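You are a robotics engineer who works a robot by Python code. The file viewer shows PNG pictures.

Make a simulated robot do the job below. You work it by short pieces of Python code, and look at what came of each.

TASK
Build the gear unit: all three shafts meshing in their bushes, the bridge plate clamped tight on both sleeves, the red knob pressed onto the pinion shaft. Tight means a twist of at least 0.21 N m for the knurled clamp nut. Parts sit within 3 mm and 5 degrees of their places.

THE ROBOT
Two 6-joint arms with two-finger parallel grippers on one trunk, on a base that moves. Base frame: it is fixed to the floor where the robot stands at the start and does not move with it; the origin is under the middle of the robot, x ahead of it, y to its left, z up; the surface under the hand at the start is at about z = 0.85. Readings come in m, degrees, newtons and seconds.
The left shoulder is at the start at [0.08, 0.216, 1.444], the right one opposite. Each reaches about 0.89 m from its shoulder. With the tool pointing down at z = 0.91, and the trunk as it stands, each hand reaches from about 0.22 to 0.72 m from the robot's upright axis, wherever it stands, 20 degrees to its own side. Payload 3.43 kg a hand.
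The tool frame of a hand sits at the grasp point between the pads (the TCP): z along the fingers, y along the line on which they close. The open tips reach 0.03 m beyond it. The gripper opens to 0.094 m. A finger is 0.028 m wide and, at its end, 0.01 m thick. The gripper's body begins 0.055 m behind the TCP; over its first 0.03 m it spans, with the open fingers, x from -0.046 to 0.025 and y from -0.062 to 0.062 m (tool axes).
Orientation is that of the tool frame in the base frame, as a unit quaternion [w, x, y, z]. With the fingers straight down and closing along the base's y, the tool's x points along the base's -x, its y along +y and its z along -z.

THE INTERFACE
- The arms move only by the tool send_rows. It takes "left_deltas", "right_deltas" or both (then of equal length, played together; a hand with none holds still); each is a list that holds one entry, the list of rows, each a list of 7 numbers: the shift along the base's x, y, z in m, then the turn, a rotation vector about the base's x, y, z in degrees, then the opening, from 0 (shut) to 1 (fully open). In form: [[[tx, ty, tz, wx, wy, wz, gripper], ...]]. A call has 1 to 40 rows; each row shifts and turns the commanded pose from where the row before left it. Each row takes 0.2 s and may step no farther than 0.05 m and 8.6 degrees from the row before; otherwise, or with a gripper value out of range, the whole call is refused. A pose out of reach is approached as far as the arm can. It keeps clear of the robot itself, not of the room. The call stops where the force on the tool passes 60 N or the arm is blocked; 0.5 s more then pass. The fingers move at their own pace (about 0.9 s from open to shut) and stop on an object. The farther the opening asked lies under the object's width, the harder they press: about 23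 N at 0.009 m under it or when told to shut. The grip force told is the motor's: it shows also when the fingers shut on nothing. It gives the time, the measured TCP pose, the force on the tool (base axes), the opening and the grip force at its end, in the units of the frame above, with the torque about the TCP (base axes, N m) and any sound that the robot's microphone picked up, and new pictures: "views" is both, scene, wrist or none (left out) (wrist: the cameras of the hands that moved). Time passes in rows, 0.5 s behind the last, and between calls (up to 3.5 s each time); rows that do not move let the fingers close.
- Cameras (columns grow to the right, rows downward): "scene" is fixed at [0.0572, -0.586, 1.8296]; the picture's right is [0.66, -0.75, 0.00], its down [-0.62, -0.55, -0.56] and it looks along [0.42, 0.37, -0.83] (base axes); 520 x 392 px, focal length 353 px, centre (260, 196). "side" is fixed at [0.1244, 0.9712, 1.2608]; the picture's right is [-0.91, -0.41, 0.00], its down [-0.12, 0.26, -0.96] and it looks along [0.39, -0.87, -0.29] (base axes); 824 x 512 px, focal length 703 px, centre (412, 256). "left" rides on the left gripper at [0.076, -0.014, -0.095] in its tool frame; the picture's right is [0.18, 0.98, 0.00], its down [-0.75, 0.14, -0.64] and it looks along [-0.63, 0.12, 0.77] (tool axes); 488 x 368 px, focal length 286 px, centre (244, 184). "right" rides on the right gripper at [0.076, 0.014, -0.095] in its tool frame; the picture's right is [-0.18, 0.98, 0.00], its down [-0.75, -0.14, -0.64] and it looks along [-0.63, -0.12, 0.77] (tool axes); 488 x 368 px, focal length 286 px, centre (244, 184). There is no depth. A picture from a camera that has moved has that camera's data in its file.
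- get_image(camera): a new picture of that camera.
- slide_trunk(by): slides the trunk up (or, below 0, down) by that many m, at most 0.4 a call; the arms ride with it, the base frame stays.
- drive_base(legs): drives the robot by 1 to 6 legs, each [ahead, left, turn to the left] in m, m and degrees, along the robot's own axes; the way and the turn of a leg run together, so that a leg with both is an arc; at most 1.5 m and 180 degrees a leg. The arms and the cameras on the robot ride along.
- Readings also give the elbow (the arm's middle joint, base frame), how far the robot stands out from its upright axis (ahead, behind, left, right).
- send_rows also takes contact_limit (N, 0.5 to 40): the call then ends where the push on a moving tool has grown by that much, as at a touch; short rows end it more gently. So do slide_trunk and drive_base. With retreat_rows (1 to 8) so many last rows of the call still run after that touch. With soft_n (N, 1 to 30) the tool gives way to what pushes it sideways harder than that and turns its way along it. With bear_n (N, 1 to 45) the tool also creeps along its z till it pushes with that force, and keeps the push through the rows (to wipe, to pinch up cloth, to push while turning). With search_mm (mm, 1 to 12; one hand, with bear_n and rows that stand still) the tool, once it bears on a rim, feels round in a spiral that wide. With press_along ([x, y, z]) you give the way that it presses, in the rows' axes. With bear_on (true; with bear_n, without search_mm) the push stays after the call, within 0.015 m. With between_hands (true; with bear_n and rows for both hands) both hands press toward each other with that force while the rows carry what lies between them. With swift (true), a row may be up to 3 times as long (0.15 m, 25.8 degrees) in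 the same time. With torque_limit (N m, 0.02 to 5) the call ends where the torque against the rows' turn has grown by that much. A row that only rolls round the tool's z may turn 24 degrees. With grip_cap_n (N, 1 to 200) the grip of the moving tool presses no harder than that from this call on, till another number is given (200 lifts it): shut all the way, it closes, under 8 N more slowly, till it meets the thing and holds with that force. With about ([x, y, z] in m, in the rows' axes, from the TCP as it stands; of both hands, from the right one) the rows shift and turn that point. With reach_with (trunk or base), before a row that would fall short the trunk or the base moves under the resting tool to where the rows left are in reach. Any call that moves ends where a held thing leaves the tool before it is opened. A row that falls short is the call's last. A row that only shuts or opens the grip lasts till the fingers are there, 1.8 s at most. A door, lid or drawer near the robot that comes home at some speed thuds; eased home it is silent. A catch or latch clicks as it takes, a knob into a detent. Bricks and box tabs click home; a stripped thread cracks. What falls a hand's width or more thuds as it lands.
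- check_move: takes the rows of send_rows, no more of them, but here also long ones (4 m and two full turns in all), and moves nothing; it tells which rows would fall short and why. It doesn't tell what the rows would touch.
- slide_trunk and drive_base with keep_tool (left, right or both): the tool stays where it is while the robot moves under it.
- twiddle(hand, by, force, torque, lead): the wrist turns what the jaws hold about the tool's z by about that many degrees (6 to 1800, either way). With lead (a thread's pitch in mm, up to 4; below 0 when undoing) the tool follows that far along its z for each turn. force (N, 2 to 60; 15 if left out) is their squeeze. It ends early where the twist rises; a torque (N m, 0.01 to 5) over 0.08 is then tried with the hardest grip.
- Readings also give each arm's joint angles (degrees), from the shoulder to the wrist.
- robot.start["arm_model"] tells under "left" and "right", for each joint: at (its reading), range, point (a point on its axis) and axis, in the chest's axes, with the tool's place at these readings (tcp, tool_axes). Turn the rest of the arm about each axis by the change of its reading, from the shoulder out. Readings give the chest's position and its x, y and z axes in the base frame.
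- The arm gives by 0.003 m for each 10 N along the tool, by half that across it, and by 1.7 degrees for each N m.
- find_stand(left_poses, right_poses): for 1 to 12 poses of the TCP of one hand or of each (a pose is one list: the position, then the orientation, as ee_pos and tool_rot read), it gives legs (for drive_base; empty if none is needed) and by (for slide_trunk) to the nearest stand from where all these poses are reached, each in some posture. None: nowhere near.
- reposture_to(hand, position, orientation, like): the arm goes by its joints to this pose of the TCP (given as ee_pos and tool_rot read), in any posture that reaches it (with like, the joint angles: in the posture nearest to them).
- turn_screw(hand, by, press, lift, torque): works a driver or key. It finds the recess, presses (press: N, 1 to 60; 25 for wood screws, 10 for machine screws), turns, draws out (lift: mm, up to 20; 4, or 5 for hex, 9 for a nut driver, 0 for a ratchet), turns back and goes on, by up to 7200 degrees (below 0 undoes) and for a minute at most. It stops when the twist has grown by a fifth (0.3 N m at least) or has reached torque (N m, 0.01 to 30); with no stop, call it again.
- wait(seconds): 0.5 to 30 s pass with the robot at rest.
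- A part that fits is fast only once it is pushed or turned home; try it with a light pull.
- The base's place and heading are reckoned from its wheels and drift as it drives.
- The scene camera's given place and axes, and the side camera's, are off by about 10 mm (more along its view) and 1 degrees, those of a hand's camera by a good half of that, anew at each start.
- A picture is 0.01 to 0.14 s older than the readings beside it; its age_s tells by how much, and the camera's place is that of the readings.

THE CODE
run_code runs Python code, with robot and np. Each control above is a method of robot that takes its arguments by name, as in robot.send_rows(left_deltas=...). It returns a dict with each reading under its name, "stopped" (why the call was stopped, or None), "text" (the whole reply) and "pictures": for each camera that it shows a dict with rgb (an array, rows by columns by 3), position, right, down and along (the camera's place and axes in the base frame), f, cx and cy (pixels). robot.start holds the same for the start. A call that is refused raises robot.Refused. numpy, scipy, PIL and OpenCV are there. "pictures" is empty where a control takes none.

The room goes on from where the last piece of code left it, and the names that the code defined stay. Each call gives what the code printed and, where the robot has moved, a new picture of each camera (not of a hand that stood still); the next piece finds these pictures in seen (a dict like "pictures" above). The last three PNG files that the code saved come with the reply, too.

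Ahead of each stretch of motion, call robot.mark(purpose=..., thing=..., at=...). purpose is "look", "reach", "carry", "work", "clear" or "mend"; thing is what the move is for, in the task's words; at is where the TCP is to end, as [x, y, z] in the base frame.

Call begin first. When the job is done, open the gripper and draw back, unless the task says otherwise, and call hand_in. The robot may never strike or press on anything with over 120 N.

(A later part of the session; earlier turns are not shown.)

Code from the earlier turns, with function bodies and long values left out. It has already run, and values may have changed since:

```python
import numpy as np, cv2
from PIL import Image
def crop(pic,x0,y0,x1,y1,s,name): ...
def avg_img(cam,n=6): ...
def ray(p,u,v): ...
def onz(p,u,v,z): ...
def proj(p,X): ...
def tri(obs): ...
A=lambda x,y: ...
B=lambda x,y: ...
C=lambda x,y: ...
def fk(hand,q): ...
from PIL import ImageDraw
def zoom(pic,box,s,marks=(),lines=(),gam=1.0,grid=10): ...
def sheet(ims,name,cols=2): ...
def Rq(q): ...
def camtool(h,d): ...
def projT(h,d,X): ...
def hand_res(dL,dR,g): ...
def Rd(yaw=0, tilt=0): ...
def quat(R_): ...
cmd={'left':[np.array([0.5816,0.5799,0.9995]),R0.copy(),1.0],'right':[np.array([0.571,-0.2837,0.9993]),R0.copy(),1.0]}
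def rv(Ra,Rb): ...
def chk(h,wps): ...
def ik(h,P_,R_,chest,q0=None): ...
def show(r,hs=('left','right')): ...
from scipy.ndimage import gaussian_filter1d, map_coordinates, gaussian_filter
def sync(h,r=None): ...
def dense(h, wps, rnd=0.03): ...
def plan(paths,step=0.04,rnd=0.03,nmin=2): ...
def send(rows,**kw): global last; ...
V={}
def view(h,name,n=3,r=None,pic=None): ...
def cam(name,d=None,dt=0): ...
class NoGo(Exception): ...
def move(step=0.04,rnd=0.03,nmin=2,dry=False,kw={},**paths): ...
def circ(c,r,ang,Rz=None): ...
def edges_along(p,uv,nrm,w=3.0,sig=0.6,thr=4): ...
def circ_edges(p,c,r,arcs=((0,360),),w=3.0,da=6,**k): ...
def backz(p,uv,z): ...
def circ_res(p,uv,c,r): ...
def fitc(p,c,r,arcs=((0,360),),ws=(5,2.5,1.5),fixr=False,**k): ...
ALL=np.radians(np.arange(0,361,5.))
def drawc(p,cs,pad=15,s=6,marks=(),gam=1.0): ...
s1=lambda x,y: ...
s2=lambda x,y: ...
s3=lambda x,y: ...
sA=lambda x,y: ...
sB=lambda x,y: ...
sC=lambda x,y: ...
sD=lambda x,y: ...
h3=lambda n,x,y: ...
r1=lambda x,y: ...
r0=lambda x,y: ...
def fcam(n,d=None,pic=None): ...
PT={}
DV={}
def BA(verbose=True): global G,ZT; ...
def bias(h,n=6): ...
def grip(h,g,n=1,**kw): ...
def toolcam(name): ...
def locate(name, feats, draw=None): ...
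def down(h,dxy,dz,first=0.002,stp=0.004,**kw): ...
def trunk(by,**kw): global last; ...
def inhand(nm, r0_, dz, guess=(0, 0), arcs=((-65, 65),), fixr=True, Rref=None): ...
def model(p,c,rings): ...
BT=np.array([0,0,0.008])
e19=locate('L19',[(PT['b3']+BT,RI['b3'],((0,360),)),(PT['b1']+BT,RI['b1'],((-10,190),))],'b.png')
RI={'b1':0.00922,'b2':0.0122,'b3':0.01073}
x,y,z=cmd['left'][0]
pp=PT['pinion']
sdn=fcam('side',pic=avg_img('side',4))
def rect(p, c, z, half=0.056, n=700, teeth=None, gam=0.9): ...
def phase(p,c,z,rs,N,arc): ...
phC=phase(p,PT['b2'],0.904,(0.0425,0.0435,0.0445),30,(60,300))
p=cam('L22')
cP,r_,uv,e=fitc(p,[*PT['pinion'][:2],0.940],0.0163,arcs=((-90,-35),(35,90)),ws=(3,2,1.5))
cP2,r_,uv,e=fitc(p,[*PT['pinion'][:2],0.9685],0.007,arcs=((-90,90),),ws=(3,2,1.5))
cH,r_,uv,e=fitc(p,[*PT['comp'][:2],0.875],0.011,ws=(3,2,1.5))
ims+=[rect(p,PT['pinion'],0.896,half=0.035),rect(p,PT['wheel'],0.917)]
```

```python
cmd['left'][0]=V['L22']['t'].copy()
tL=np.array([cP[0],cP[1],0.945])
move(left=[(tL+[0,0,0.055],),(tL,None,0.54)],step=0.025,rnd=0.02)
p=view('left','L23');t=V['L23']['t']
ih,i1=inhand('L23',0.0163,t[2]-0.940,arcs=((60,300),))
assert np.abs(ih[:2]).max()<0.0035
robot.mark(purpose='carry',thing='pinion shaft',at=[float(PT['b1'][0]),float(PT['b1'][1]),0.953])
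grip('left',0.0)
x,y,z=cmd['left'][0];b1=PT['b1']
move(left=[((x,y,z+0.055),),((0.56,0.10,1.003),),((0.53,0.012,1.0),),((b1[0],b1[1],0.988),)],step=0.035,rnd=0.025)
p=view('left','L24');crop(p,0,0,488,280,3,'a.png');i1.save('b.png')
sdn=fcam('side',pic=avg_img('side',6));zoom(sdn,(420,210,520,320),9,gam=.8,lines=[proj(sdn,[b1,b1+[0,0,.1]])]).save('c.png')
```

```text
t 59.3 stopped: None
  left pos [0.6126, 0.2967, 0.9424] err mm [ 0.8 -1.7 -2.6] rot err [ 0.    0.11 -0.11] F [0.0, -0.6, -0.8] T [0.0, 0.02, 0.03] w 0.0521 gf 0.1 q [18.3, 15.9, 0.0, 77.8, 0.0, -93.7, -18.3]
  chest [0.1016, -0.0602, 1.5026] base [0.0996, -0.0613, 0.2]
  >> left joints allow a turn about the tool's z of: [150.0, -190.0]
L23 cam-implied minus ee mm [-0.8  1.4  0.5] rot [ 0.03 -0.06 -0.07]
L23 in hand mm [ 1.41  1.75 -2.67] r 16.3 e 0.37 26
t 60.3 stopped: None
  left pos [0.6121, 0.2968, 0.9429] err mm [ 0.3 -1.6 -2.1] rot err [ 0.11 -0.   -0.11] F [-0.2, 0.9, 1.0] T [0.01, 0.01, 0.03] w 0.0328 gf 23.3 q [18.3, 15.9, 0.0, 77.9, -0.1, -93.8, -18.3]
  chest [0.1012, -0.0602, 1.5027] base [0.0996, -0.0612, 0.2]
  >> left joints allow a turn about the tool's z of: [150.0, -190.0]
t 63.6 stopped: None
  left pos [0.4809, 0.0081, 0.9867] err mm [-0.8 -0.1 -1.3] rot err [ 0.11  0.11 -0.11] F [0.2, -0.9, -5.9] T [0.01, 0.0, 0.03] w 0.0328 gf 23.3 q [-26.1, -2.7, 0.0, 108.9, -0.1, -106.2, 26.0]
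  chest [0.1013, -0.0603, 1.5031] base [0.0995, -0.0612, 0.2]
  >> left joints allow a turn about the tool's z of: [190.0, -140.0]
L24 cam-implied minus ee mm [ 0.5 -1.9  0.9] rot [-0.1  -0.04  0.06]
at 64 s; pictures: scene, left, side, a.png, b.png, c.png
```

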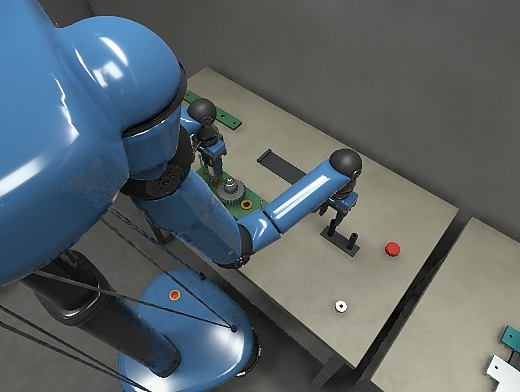

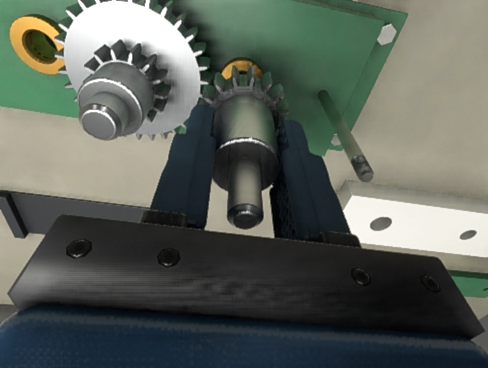

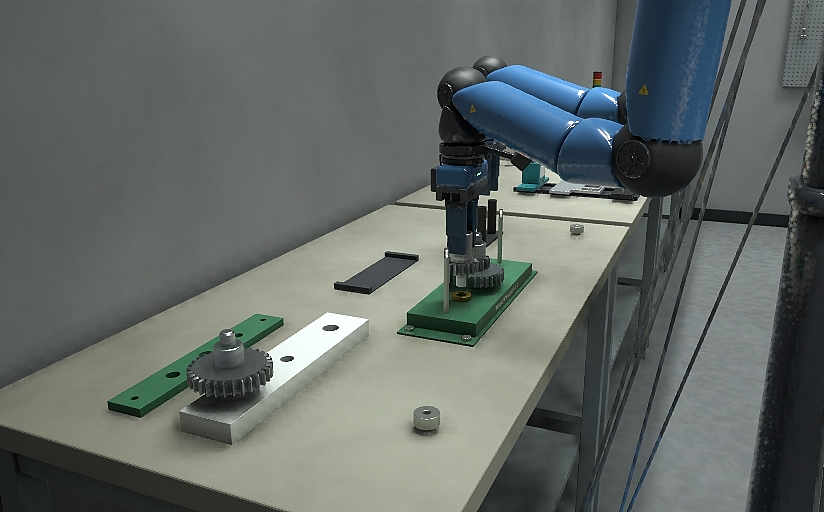

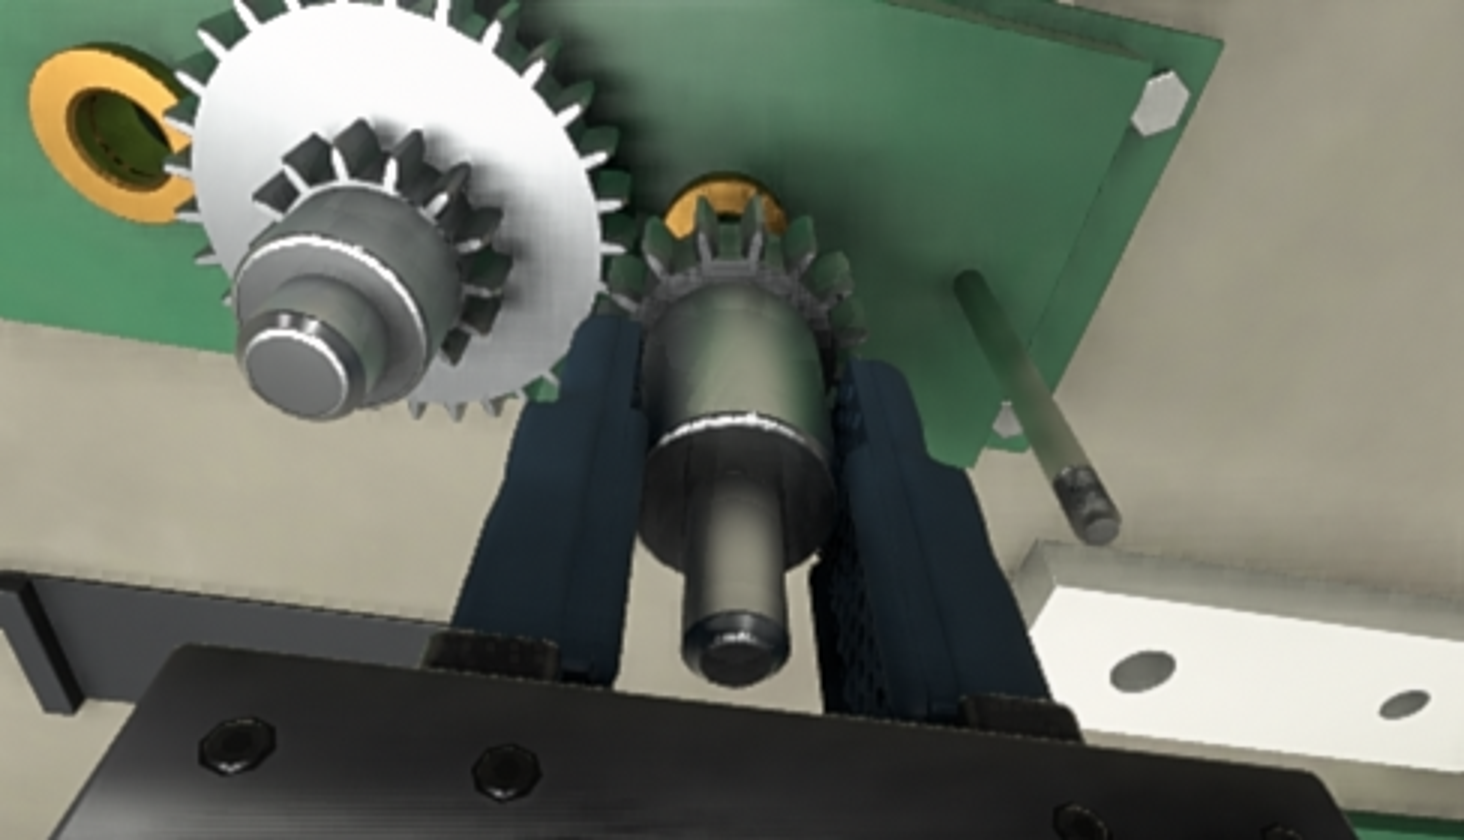

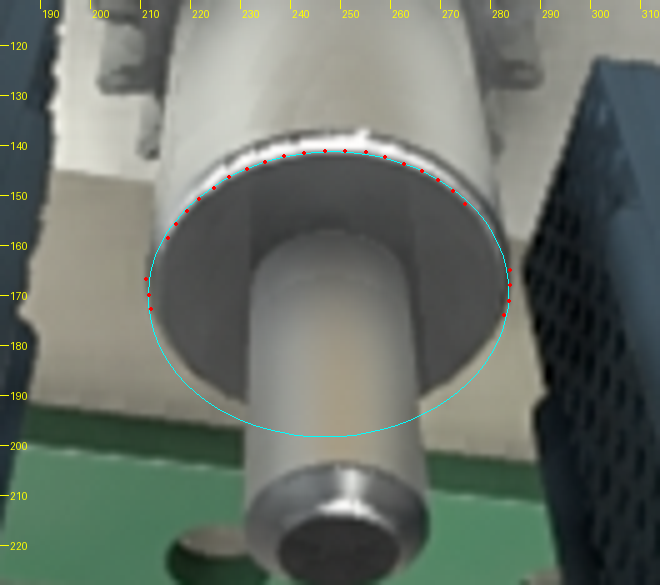

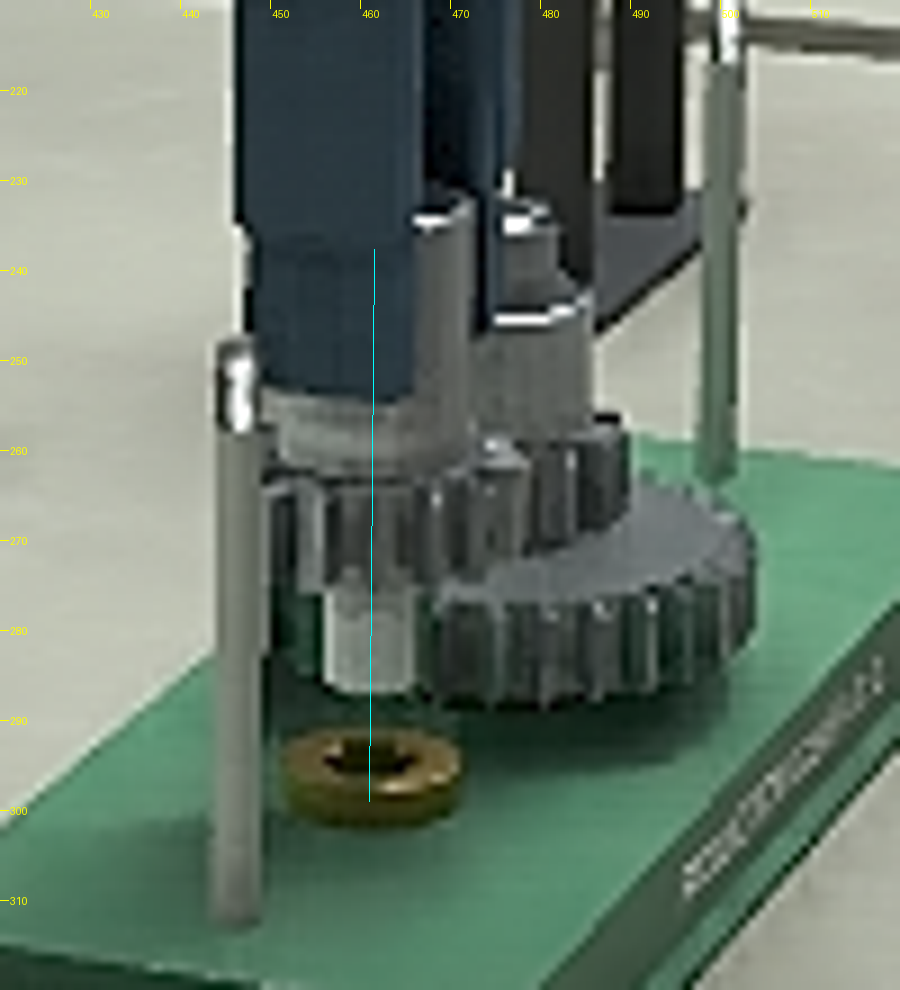

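```python
e24=locate('L24',[(PT['b1']+BT,0.0157,((140,240),)),(PT['b3']+BT,RI['b3'],((160,380),)),(np.array([*PT['b2'][:2],0.9055]),0.04125,((60,200),))],'b.png')
ih,i1=inhand('L24',0.007,0.9427-0.9685,arcs=((-90,90),));print('pinion minus bush',(e24+ih-PT['b1'])*1e3)
p=cam('L24',dt=DV['L24']);zg=e24[2]-(0.9427-0.8975)
rect(p,e24+[ih[0],0,0],zg,half=0.035,teeth=[(16,0,0.02025,0.027)],gam=.6).save('a.png')
print(phase(p,PT['b2'],0.9055,(0.0425,0.0435,0.0445),30,(50,200)))
```

```text
located L24 shift [-0.32  0.81 -1.21] rms 0.23 [11, 37, 12] tool at [0.4808 0.0079 0.9859] minus cmd [-0.84 -0.26 -2.06]
L24 in hand mm [ 0.28  0.01 25.8 ] r 7.0 e 0.35 29
pinion minus bush [ -0.562   -0.2548 137.4507]
(np.float64(0.6300340654001015), 30, np.float64(34.4020452508458))
at 64 s; pictures: b.png, a.png
```

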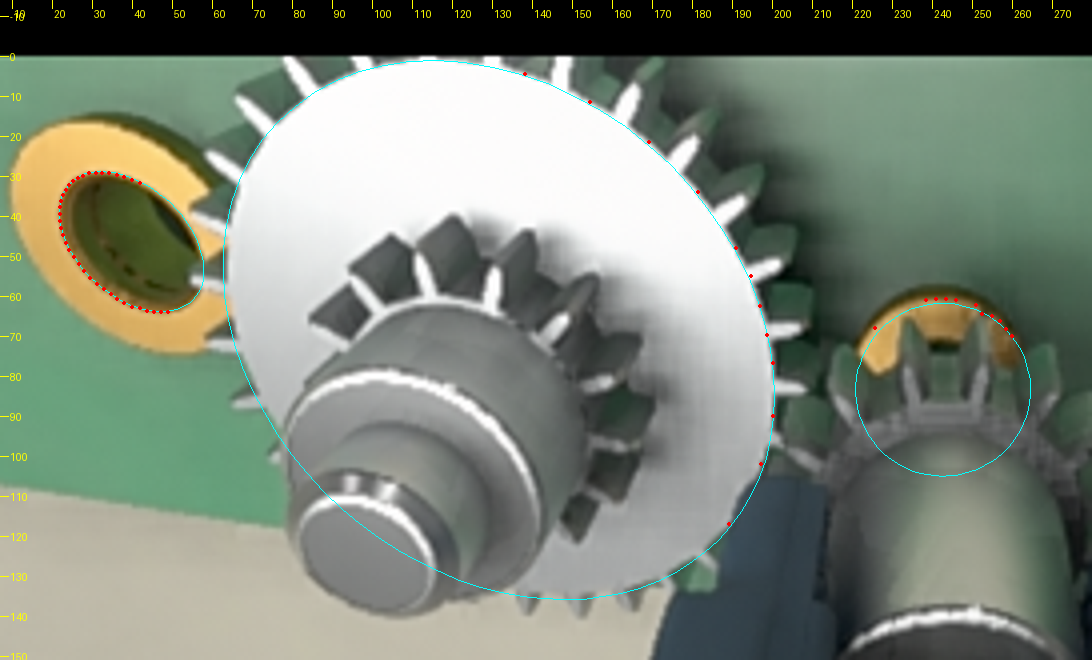

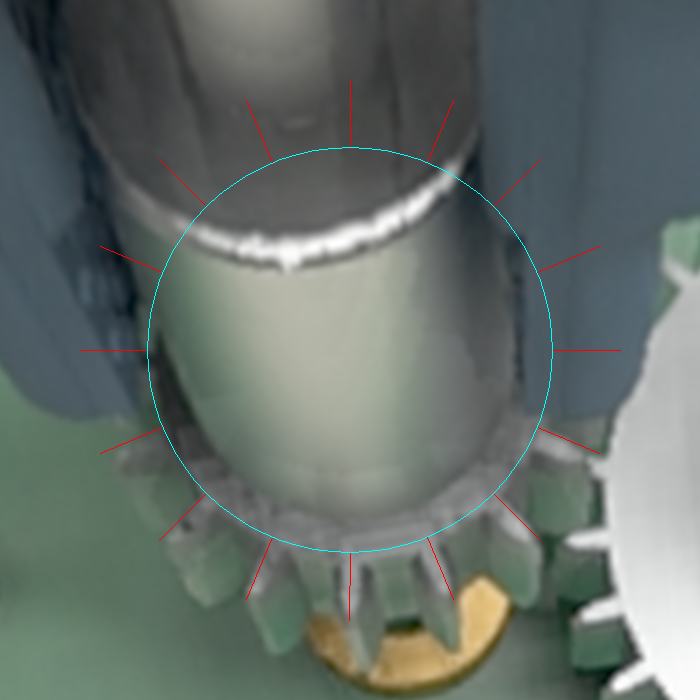

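```python
cmd['left'][0]=e24.copy()
r=down('left',(0.0003,0.0002),0.0395,first=0.004,contact_limit=9)
p=view('left','L25');crop(p,0,0,488,280,3,'a.png')
sdn=fcam('side',pic=avg_img('side',4));zoom(sdn,(420,210,520,320),9,gam=.8).save('c.png')
```

```text
t 66.4 stopped: stopped in row 10 (left hand): the force on the tool changed by as much as was asked; the commanded pose now lies on the row's line, as far along as the tool got
  left pos [0.4841, 0.0088, 0.9509] err mm [3.  0.7 4.5] rot err [ 0.23  0.23 -0.11] F [-1.3, 0.3, -5.4] T [0.02, 0.07, 0.02] w 0.0328 gf 23.0 q [-26.0, -3.1, 0.0, 102.9, -0.1, -100.1, 26.0]
  chest [0.1012, -0.0603, 1.5031] base [0.0996, -0.0613, 0.2]
  >> left joints allow a turn about the tool's z of: [190.0, -140.0] | stopped in row 10 (left hand): the force on the tool changed by as much as was asked; the commanded pose now lies on the row's line, as far along as the tool got
L25 cam-implied minus ee mm [-3.  -1.1  1.3] rot [-0.13  0.04 -0.01]
at 66 s; pictures: scene, left, side, a.png, c.png
```

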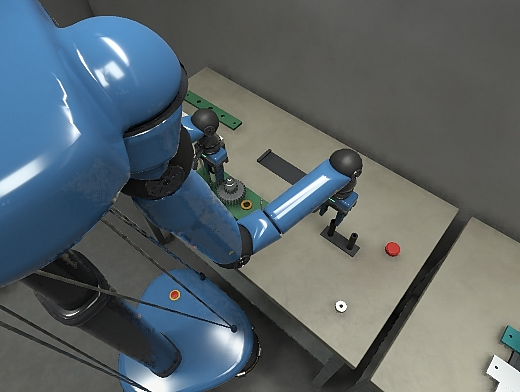

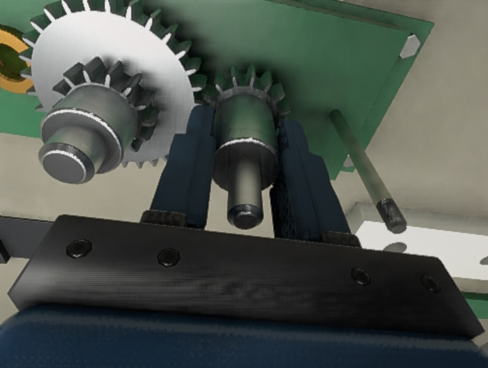

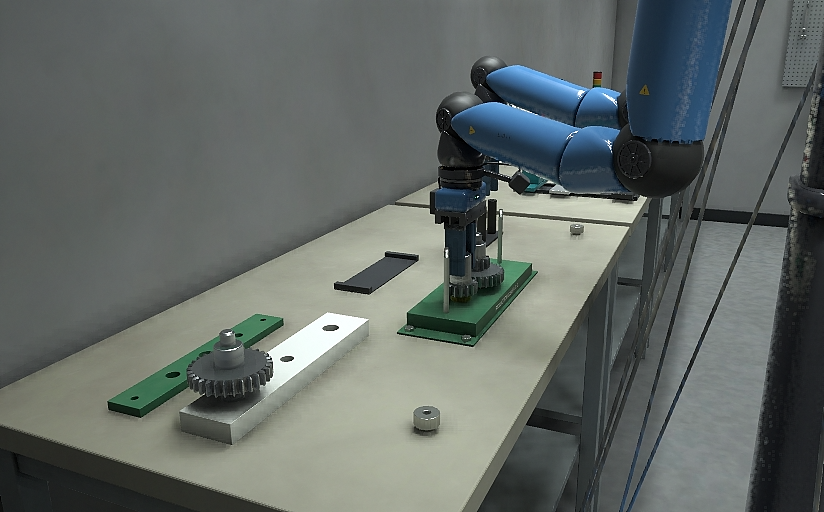

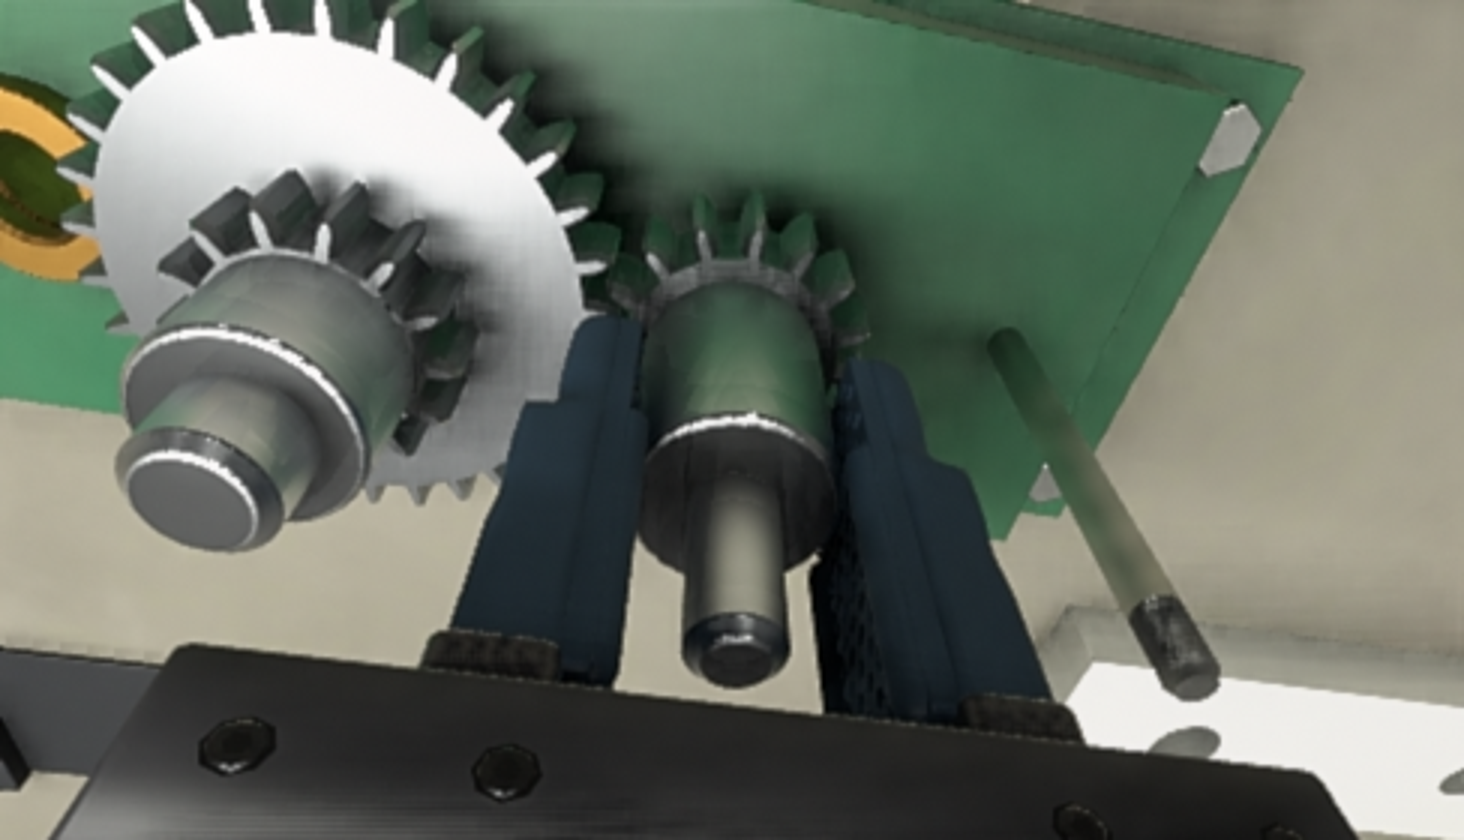

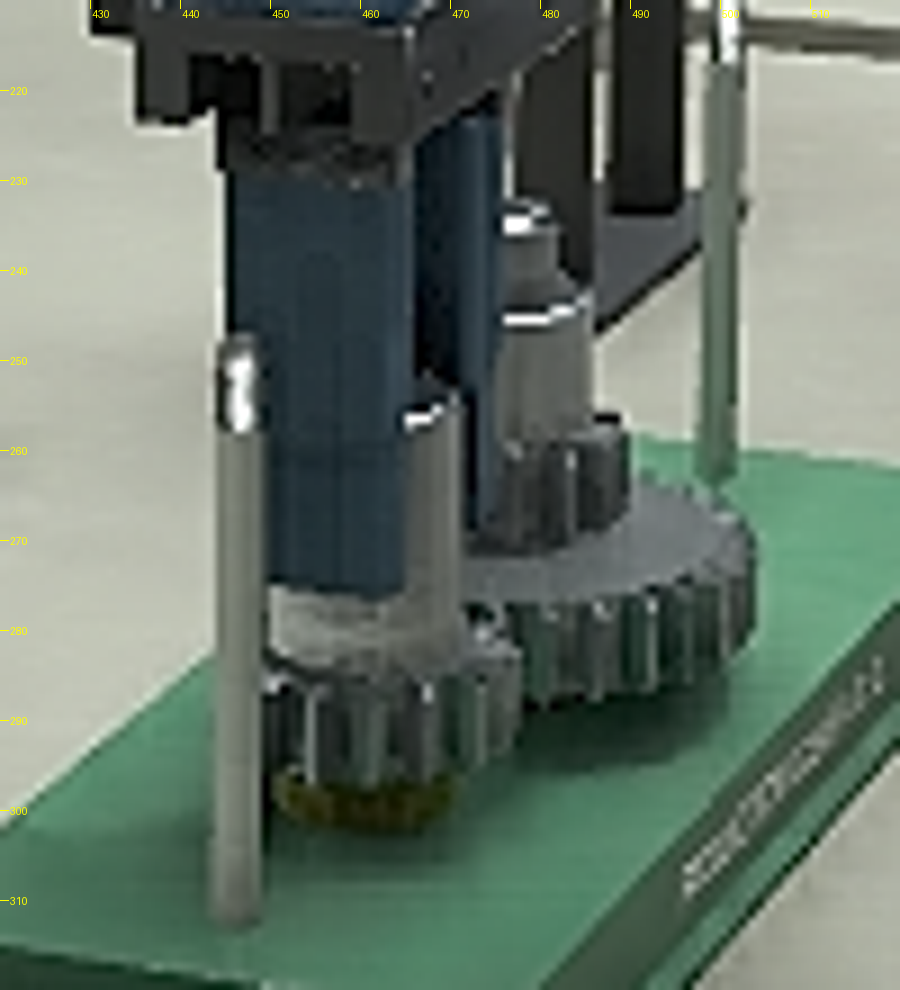

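```python
cmd['left'][0]=V['L25']['t'].copy()
robot.mark(purpose='clear',thing='pinion shaft',at=[0.53,0.01,1.01])
send({'left':[[0,0,-0.0015,0,0,0,0.0],[0,0,0,0,0,0,0.48]]})
x,y,z=cmd['left'][0];wp=PT['wheel']
robot.mark(purpose='reach',thing='output wheel shaft',at=[float(wp[0]),float(wp[1]),0.951])
move(left=[((x+0.003,y,0.995),),((0.56,0.03,1.02),),((0.60,0.33,1.02),),((0.605,0.405,1.0),None,0.56)],rnd=0.04)
p=view('left','L26');crop(p,60,0,440,260,3.5,'a.png')
cW,r_,uv,e=fitc(p,[*wp[:2],0.9545],0.0088,arcs=((-90,90),),ws=(4,2,1.5));print('top',cW,r_,e)
for z in(0.916,0.918,0.92): print(z,fitc(p,[*cW[:2],z],0.04125,arcs=((70,290),),da=2,ws=(3,2,1.5))[:2])
rect(p,cW,0.918,teeth=[(30,0,0.04125,0.048)]).save('b.png')
```

```text
t 67.5 stopped: None
  left pos [0.4841, 0.0082, 0.9496] err mm [ 1.5 -0.  -0.4] rot err [ 0.23  0.23 -0.11] F [0.5, 0.0, 0.5] T [0.04, -0.01, 0.0] w 0.0447 gf 0.1 q [-26.0, -3.0, 0.0, 102.4, -0.1, -99.7, 25.9]
  chest [0.1012, -0.0605, 1.5031] base [0.0997, -0.0613, 0.2]
  >> left joints allow a turn about the tool's z of: [190.0, -140.0]
t 70.9 stopped: None
  left pos [0.6024, 0.406, 0.999] err mm [-2.6  1.  -1. ] rot err [-0.11 -0.   -0.11] F [0.9, -0.1, 0.6] T [0.01, 0.03, -0.02] w 0.053 gf 0.1 q [30.9, 22.5, 0.0, 78.1, 0.0, -100.7, -31.1]
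  chest [0.1008, -0.0604, 1.5031] base [0.0996, -0.0613, 0.2]
  >> left joints allow a turn about the tool's z of: [140.0, -200.0]
L26 cam-implied minus ee mm [-0.6  0.1  0.4] rot [ 0.03 -0.01 -0.27]
top [0.6098 0.4083 0.9545] 0.009404831650933202 0.44511467832383006
0.916 (array([0.6121, 0.4078, 0.916 ]), np.float64(0.041419992392091314))
0.918 (array([0.6112, 0.4076, 0.918 ]), np.float64(0.04097309278366332))
0.92 (array([0.6102, 0.4074, 0.92  ]), np.float64(0.040514449099894906))
at 71 s; pictures: scene, left, side, a.png, b.png
```

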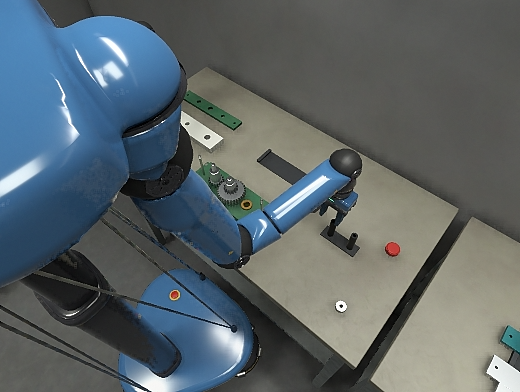

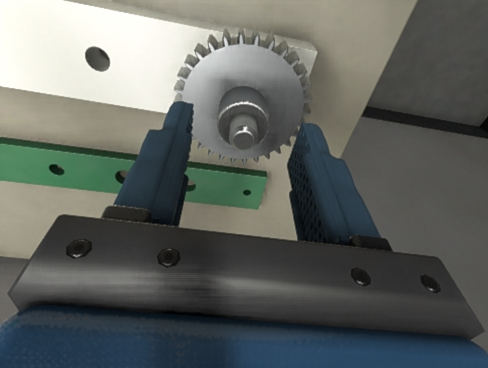

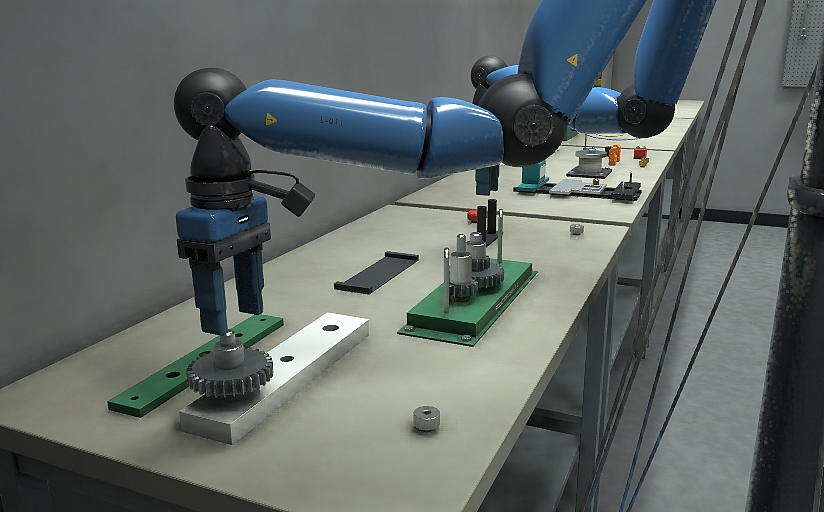

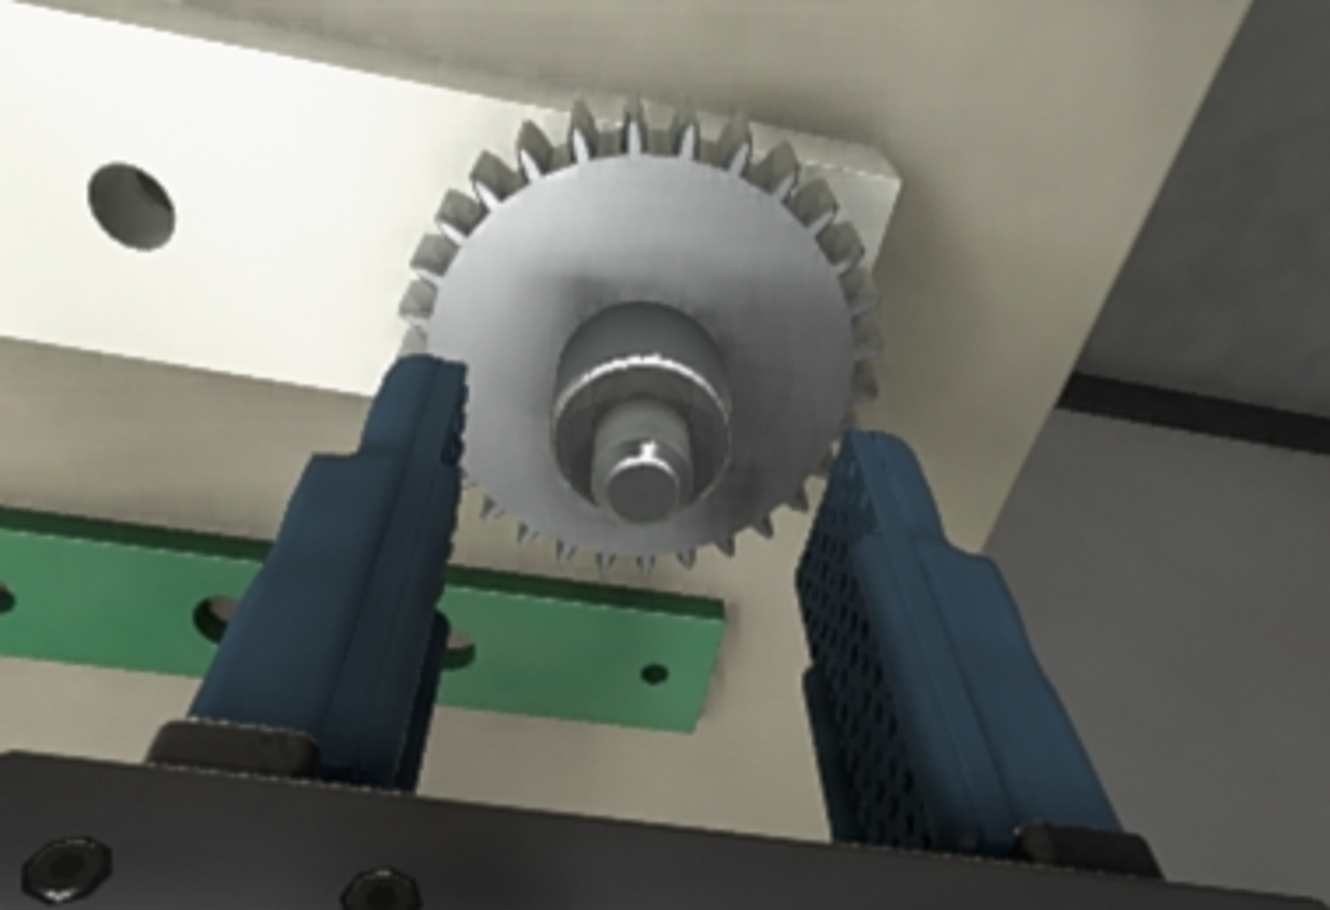

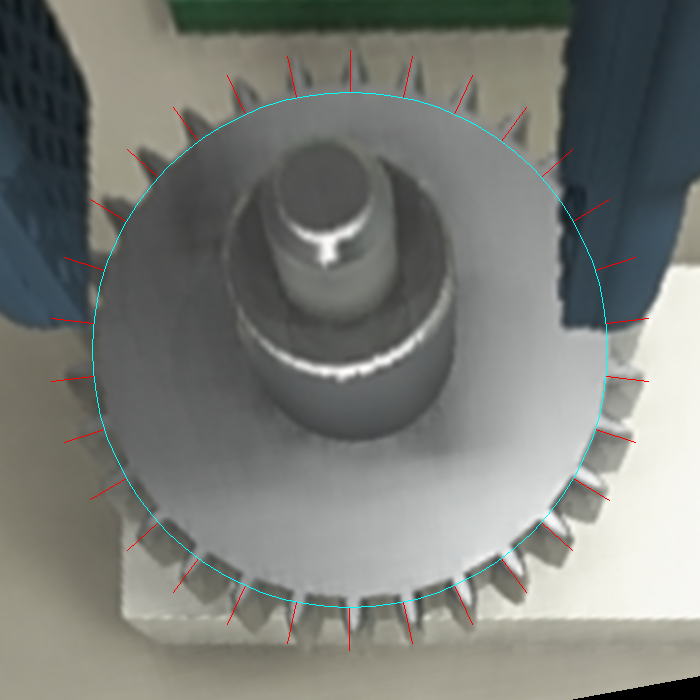

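```python
cmd['left'][0]=V['L26']['t'].copy()
tL=np.array([0.6114,0.4077,0.9515])
move(left=[(tL+[0,0,0.03],),(tL,None,0.54)],step=0.02,rnd=0.015)
p=view('left','L27');t=V['L27']['t'];dzW=t[2]-0.917
ih,i1=inhand('L27',0.04125,dzW,arcs=((100,270),),fixr=False)
assert np.abs(ih[:2]).max()<0.0035
b3=PT['b3']
robot.mark(purpose='carry',thing='output wheel shaft',at=[float(b3[0]),float(b3[1]),0.96])
grip('left',0.0)
x,y,z=cmd['left'][0]
move(left=[((x,y,z+0.06),),((0.60,0.15,1.015),),((0.58,-0.13,1.015),),((b3[0],b3[1]-0.001,1.012),)],step=0.035,rnd=0.035)
p=view('left','L28');crop(p,0,0,488,280,3,'a.png')
sdn=fcam('side',pic=avg_img('side',6));zoom(sdn,(430,190,530,300),9,gam=.8,lines=[proj(sdn,[b3,b3+[0,0,.1]])]).save('c.png')
```

```text
t 72.4 stopped: None
  left pos [0.6134, 0.4082, 0.9517] err mm [2.  0.5 0.2] rot err [ 0.23 -0.23 -0.23] F [-0.7, 0.3, 0.1] T [0.02, 0.0, -0.01] w 0.051 gf 0.1 q [30.2, 24.2, 0.0, 66.9, -0.1, -90.9, -30.4]
  chest [0.1009, -0.0604, 1.5031] base [0.0996, -0.0613, 0.2]
  >> left joints allow a turn about the tool's z of: [140.0, -200.0]
L27 cam-implied minus ee mm [ 0.4 -0.6  0.7] rot [-0.    0.18 -0.11]
L27 in hand mm [ -1.95   1.51 -35.06] r 41.22 e 0.2 27
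t 73.0 stopped: None
  left pos [0.6142, 0.4082, 0.9527] err mm [2.8 0.5 1.2] rot err [ 0.23 -0.23 -0.23] F [0.6, 2.1, 1.4] T [-0.02, -0.02, -0.08] w 0.0327 gf 22.8 q [30.2, 24.3, 0.0, 66.8, -0.1, -91.0, -30.4]
  chest [0.1005, -0.0594, 1.5031] base [0.0996, -0.0612, 0.2]
  >> left joints allow a turn about the tool's z of: [140.0, -200.0]
t 77.8 stopped: None
  left pos [0.4834, -0.1288, 1.0112] err mm [ 1.8 -0.4 -0.8] rot err [ 0.34 -0.11 -0.23] F [0.3, -0.4, -12.1] T [0.01, -0.05, 0.0] w 0.0326 gf 23.3 q [-43.2, 10.4, 0.0, 97.7, -0.3, -108.2, 42.9]
  chest [0.1005, -0.0597, 1.5024] base [0.0995, -0.0612, 0.2]
  >> left joints allow a turn about the tool's z of: [210.0, -130.0]
L28 cam-implied minus ee mm [-1.4 -0.9  1.1] rot [-0.08  0.19 -0.09]
at 78 s; pictures: scene, left, side, a.png, c.png
```

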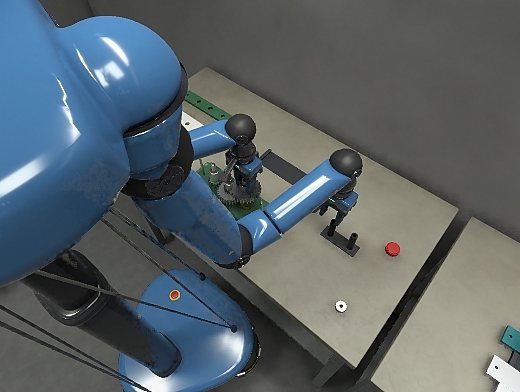

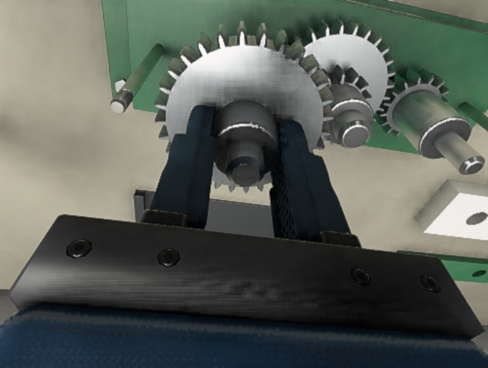

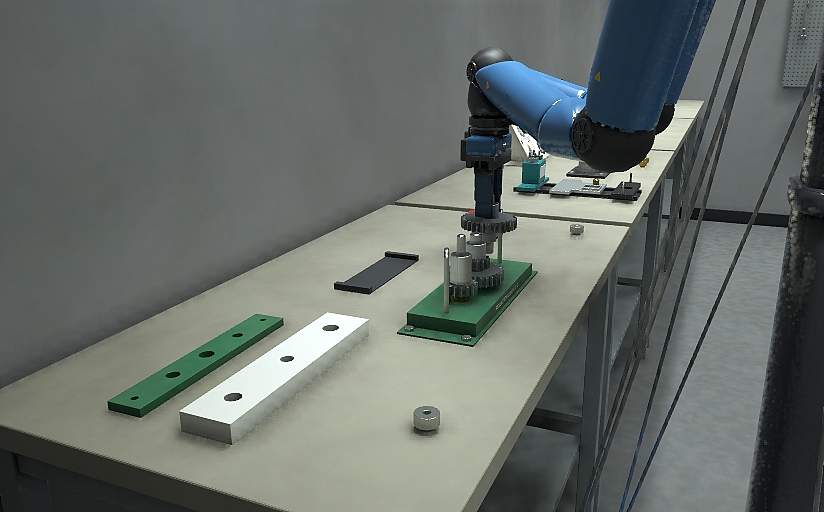

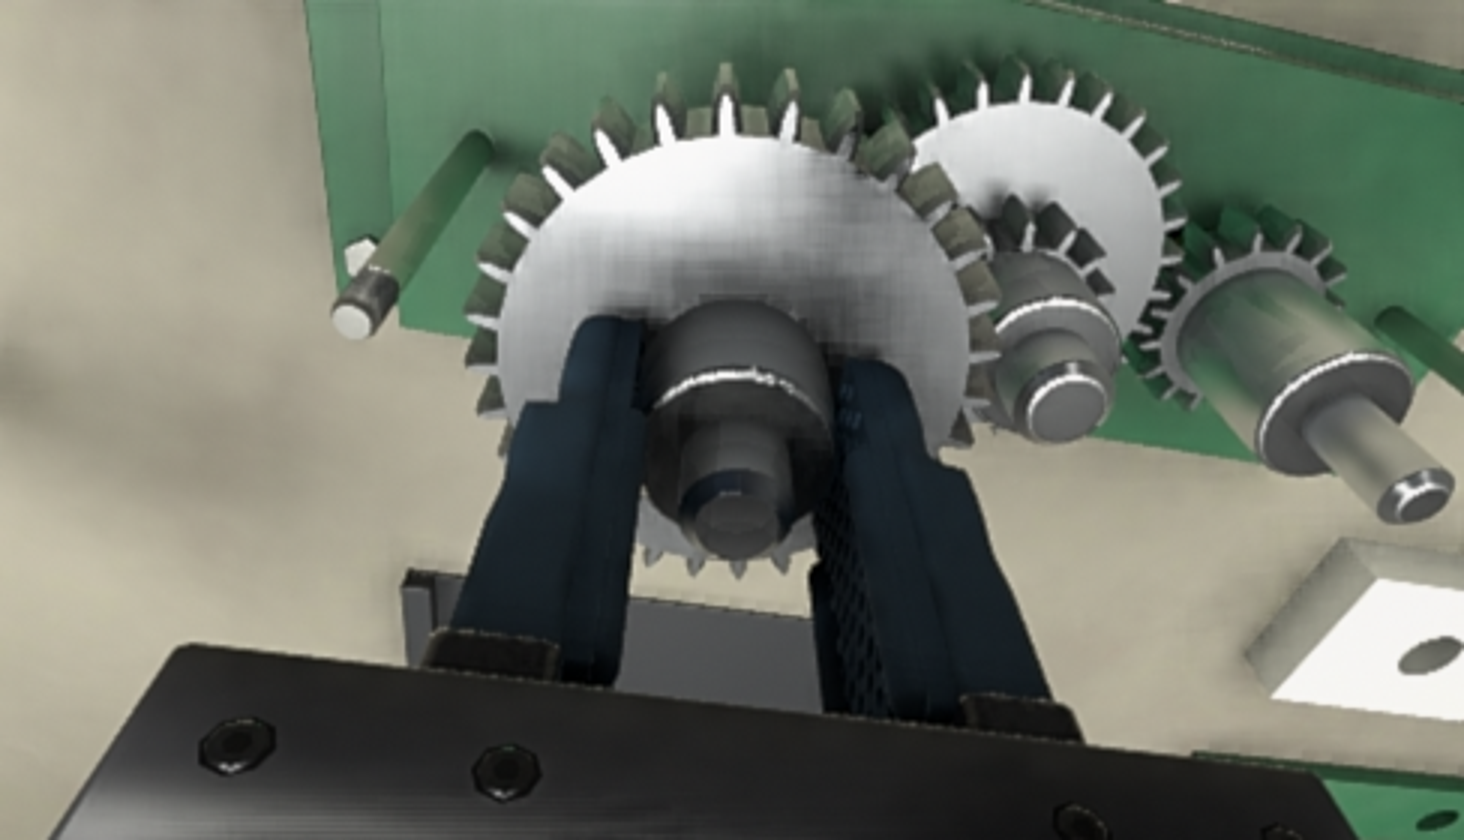

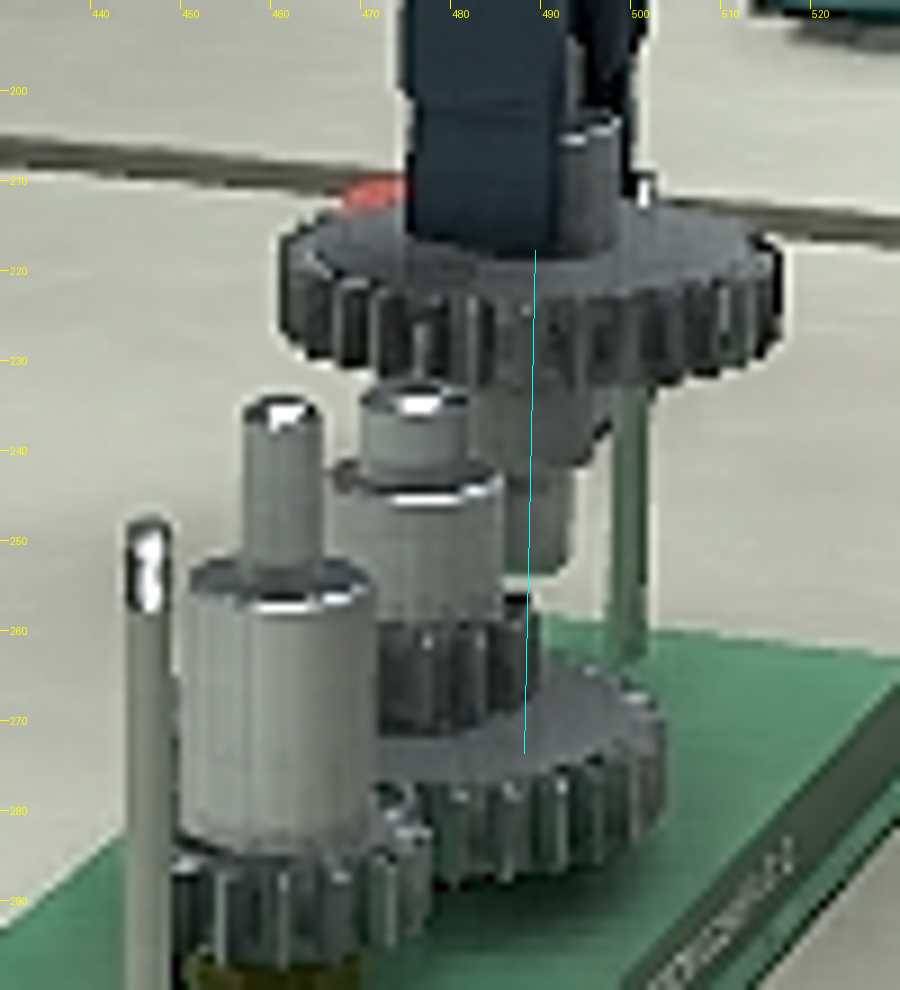

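```python
e28=locate('L28',[(np.array([*PT['b2'][:2],0.9055]),0.04125,tuple((a+4,a+9) for a in range(96,228,12))),(np.array([*PT['b2'][:2],0.963]),0.0097,((-70,70),)),(np.array([*PT['b1'][:2],0.9775]),0.007,((-40,90),))],'b.png')
ih,i1=inhand('L28',0.04125,dzW,guess=(-0.002,0),arcs=((90,280),),fixr=False)
ih2,i1=inhand('L28',0.009,dzW-0.0375,guess=(-0.002,0),arcs=((-70,70),),fixr=False)
print('wheel minus bush',(e28+ih-PT['b3'])*1e3)
p=cam('L28',dt=DV['L28'])
print('comp',phase(p,PT['b2'],0.9055,(0.0425,0.0435,0.0445),30,(110,225)),'wheel',phase(p,e28+ih,(e28+ih)[2],(0.0425,0.0435,0.0445),30,(90,290)))
print('stud2',onz(p,351/3,322/3,0.975))
```

```text
located L28 shift [ 1.35  1.54 -1.1 ] rms 0.22 [11, 18, 22] tool at [ 0.4841 -0.1277  1.0106] minus cmd [ 2.51  0.68 -1.37]
L28 in hand mm [ -2.32   0.21 -35.06] r 41.09 e 0.19 16
L28 in hand mm [-3.3   0.3   2.44] r 9.32 e 0.19 12
wheel minus bush [  0.1934  -0.1063 101.4779]
comp (np.float64(0.43930068877430256), 30, np.float64(33.34633498618007)) wheel (np.float64(11.930688422106574), 30, np.float64(20.132978967992376))
stud2 [ 0.4814 -0.1926  0.975 ]
at 78 s; pictures: b.png
```

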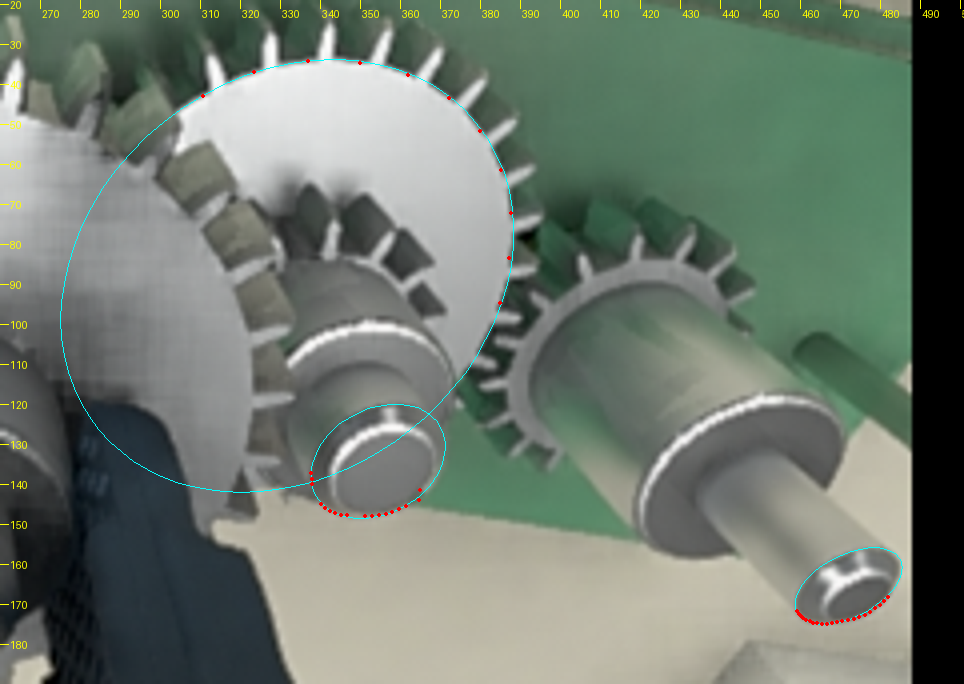

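```python
cmd['left'][0]=e28.copy()
r=down('left',(-0.0004,0.0),0.056,first=0.004,contact_limit=12)
p=view('left','L29');crop(p,0,0,488,280,3,'a.png')
sdn=fcam('side',pic=avg_img('side',4));zoom(sdn,(430,200,530,310),9,gam=.8).save('c.png')
```

```text
t 80.9 stopped: None
  left pos [0.4835, -0.1264, 0.9604] err mm [-0.2  1.3  5.8] rot err [ 0.11 -0.   -0.34] F [-1.3, 0.7, -2.3] T [0.0, 0.19, 0.01] w 0.0326 gf 23.1 q [-43.0, 9.6, 0.0, 89.4, -0.1, -99.2, 42.8]
  chest [0.0988, -0.0605, 1.503] base [0.0995, -0.0612, 0.2]
  >> left joints allow a turn about the tool's z of: [210.0, -130.0]
L29 cam-implied minus ee mm [ 0.6 -2.2  0.3] rot [0.1  0.07 0.04]
at 81 s; pictures: scene, left, side, a.png, c.png
```

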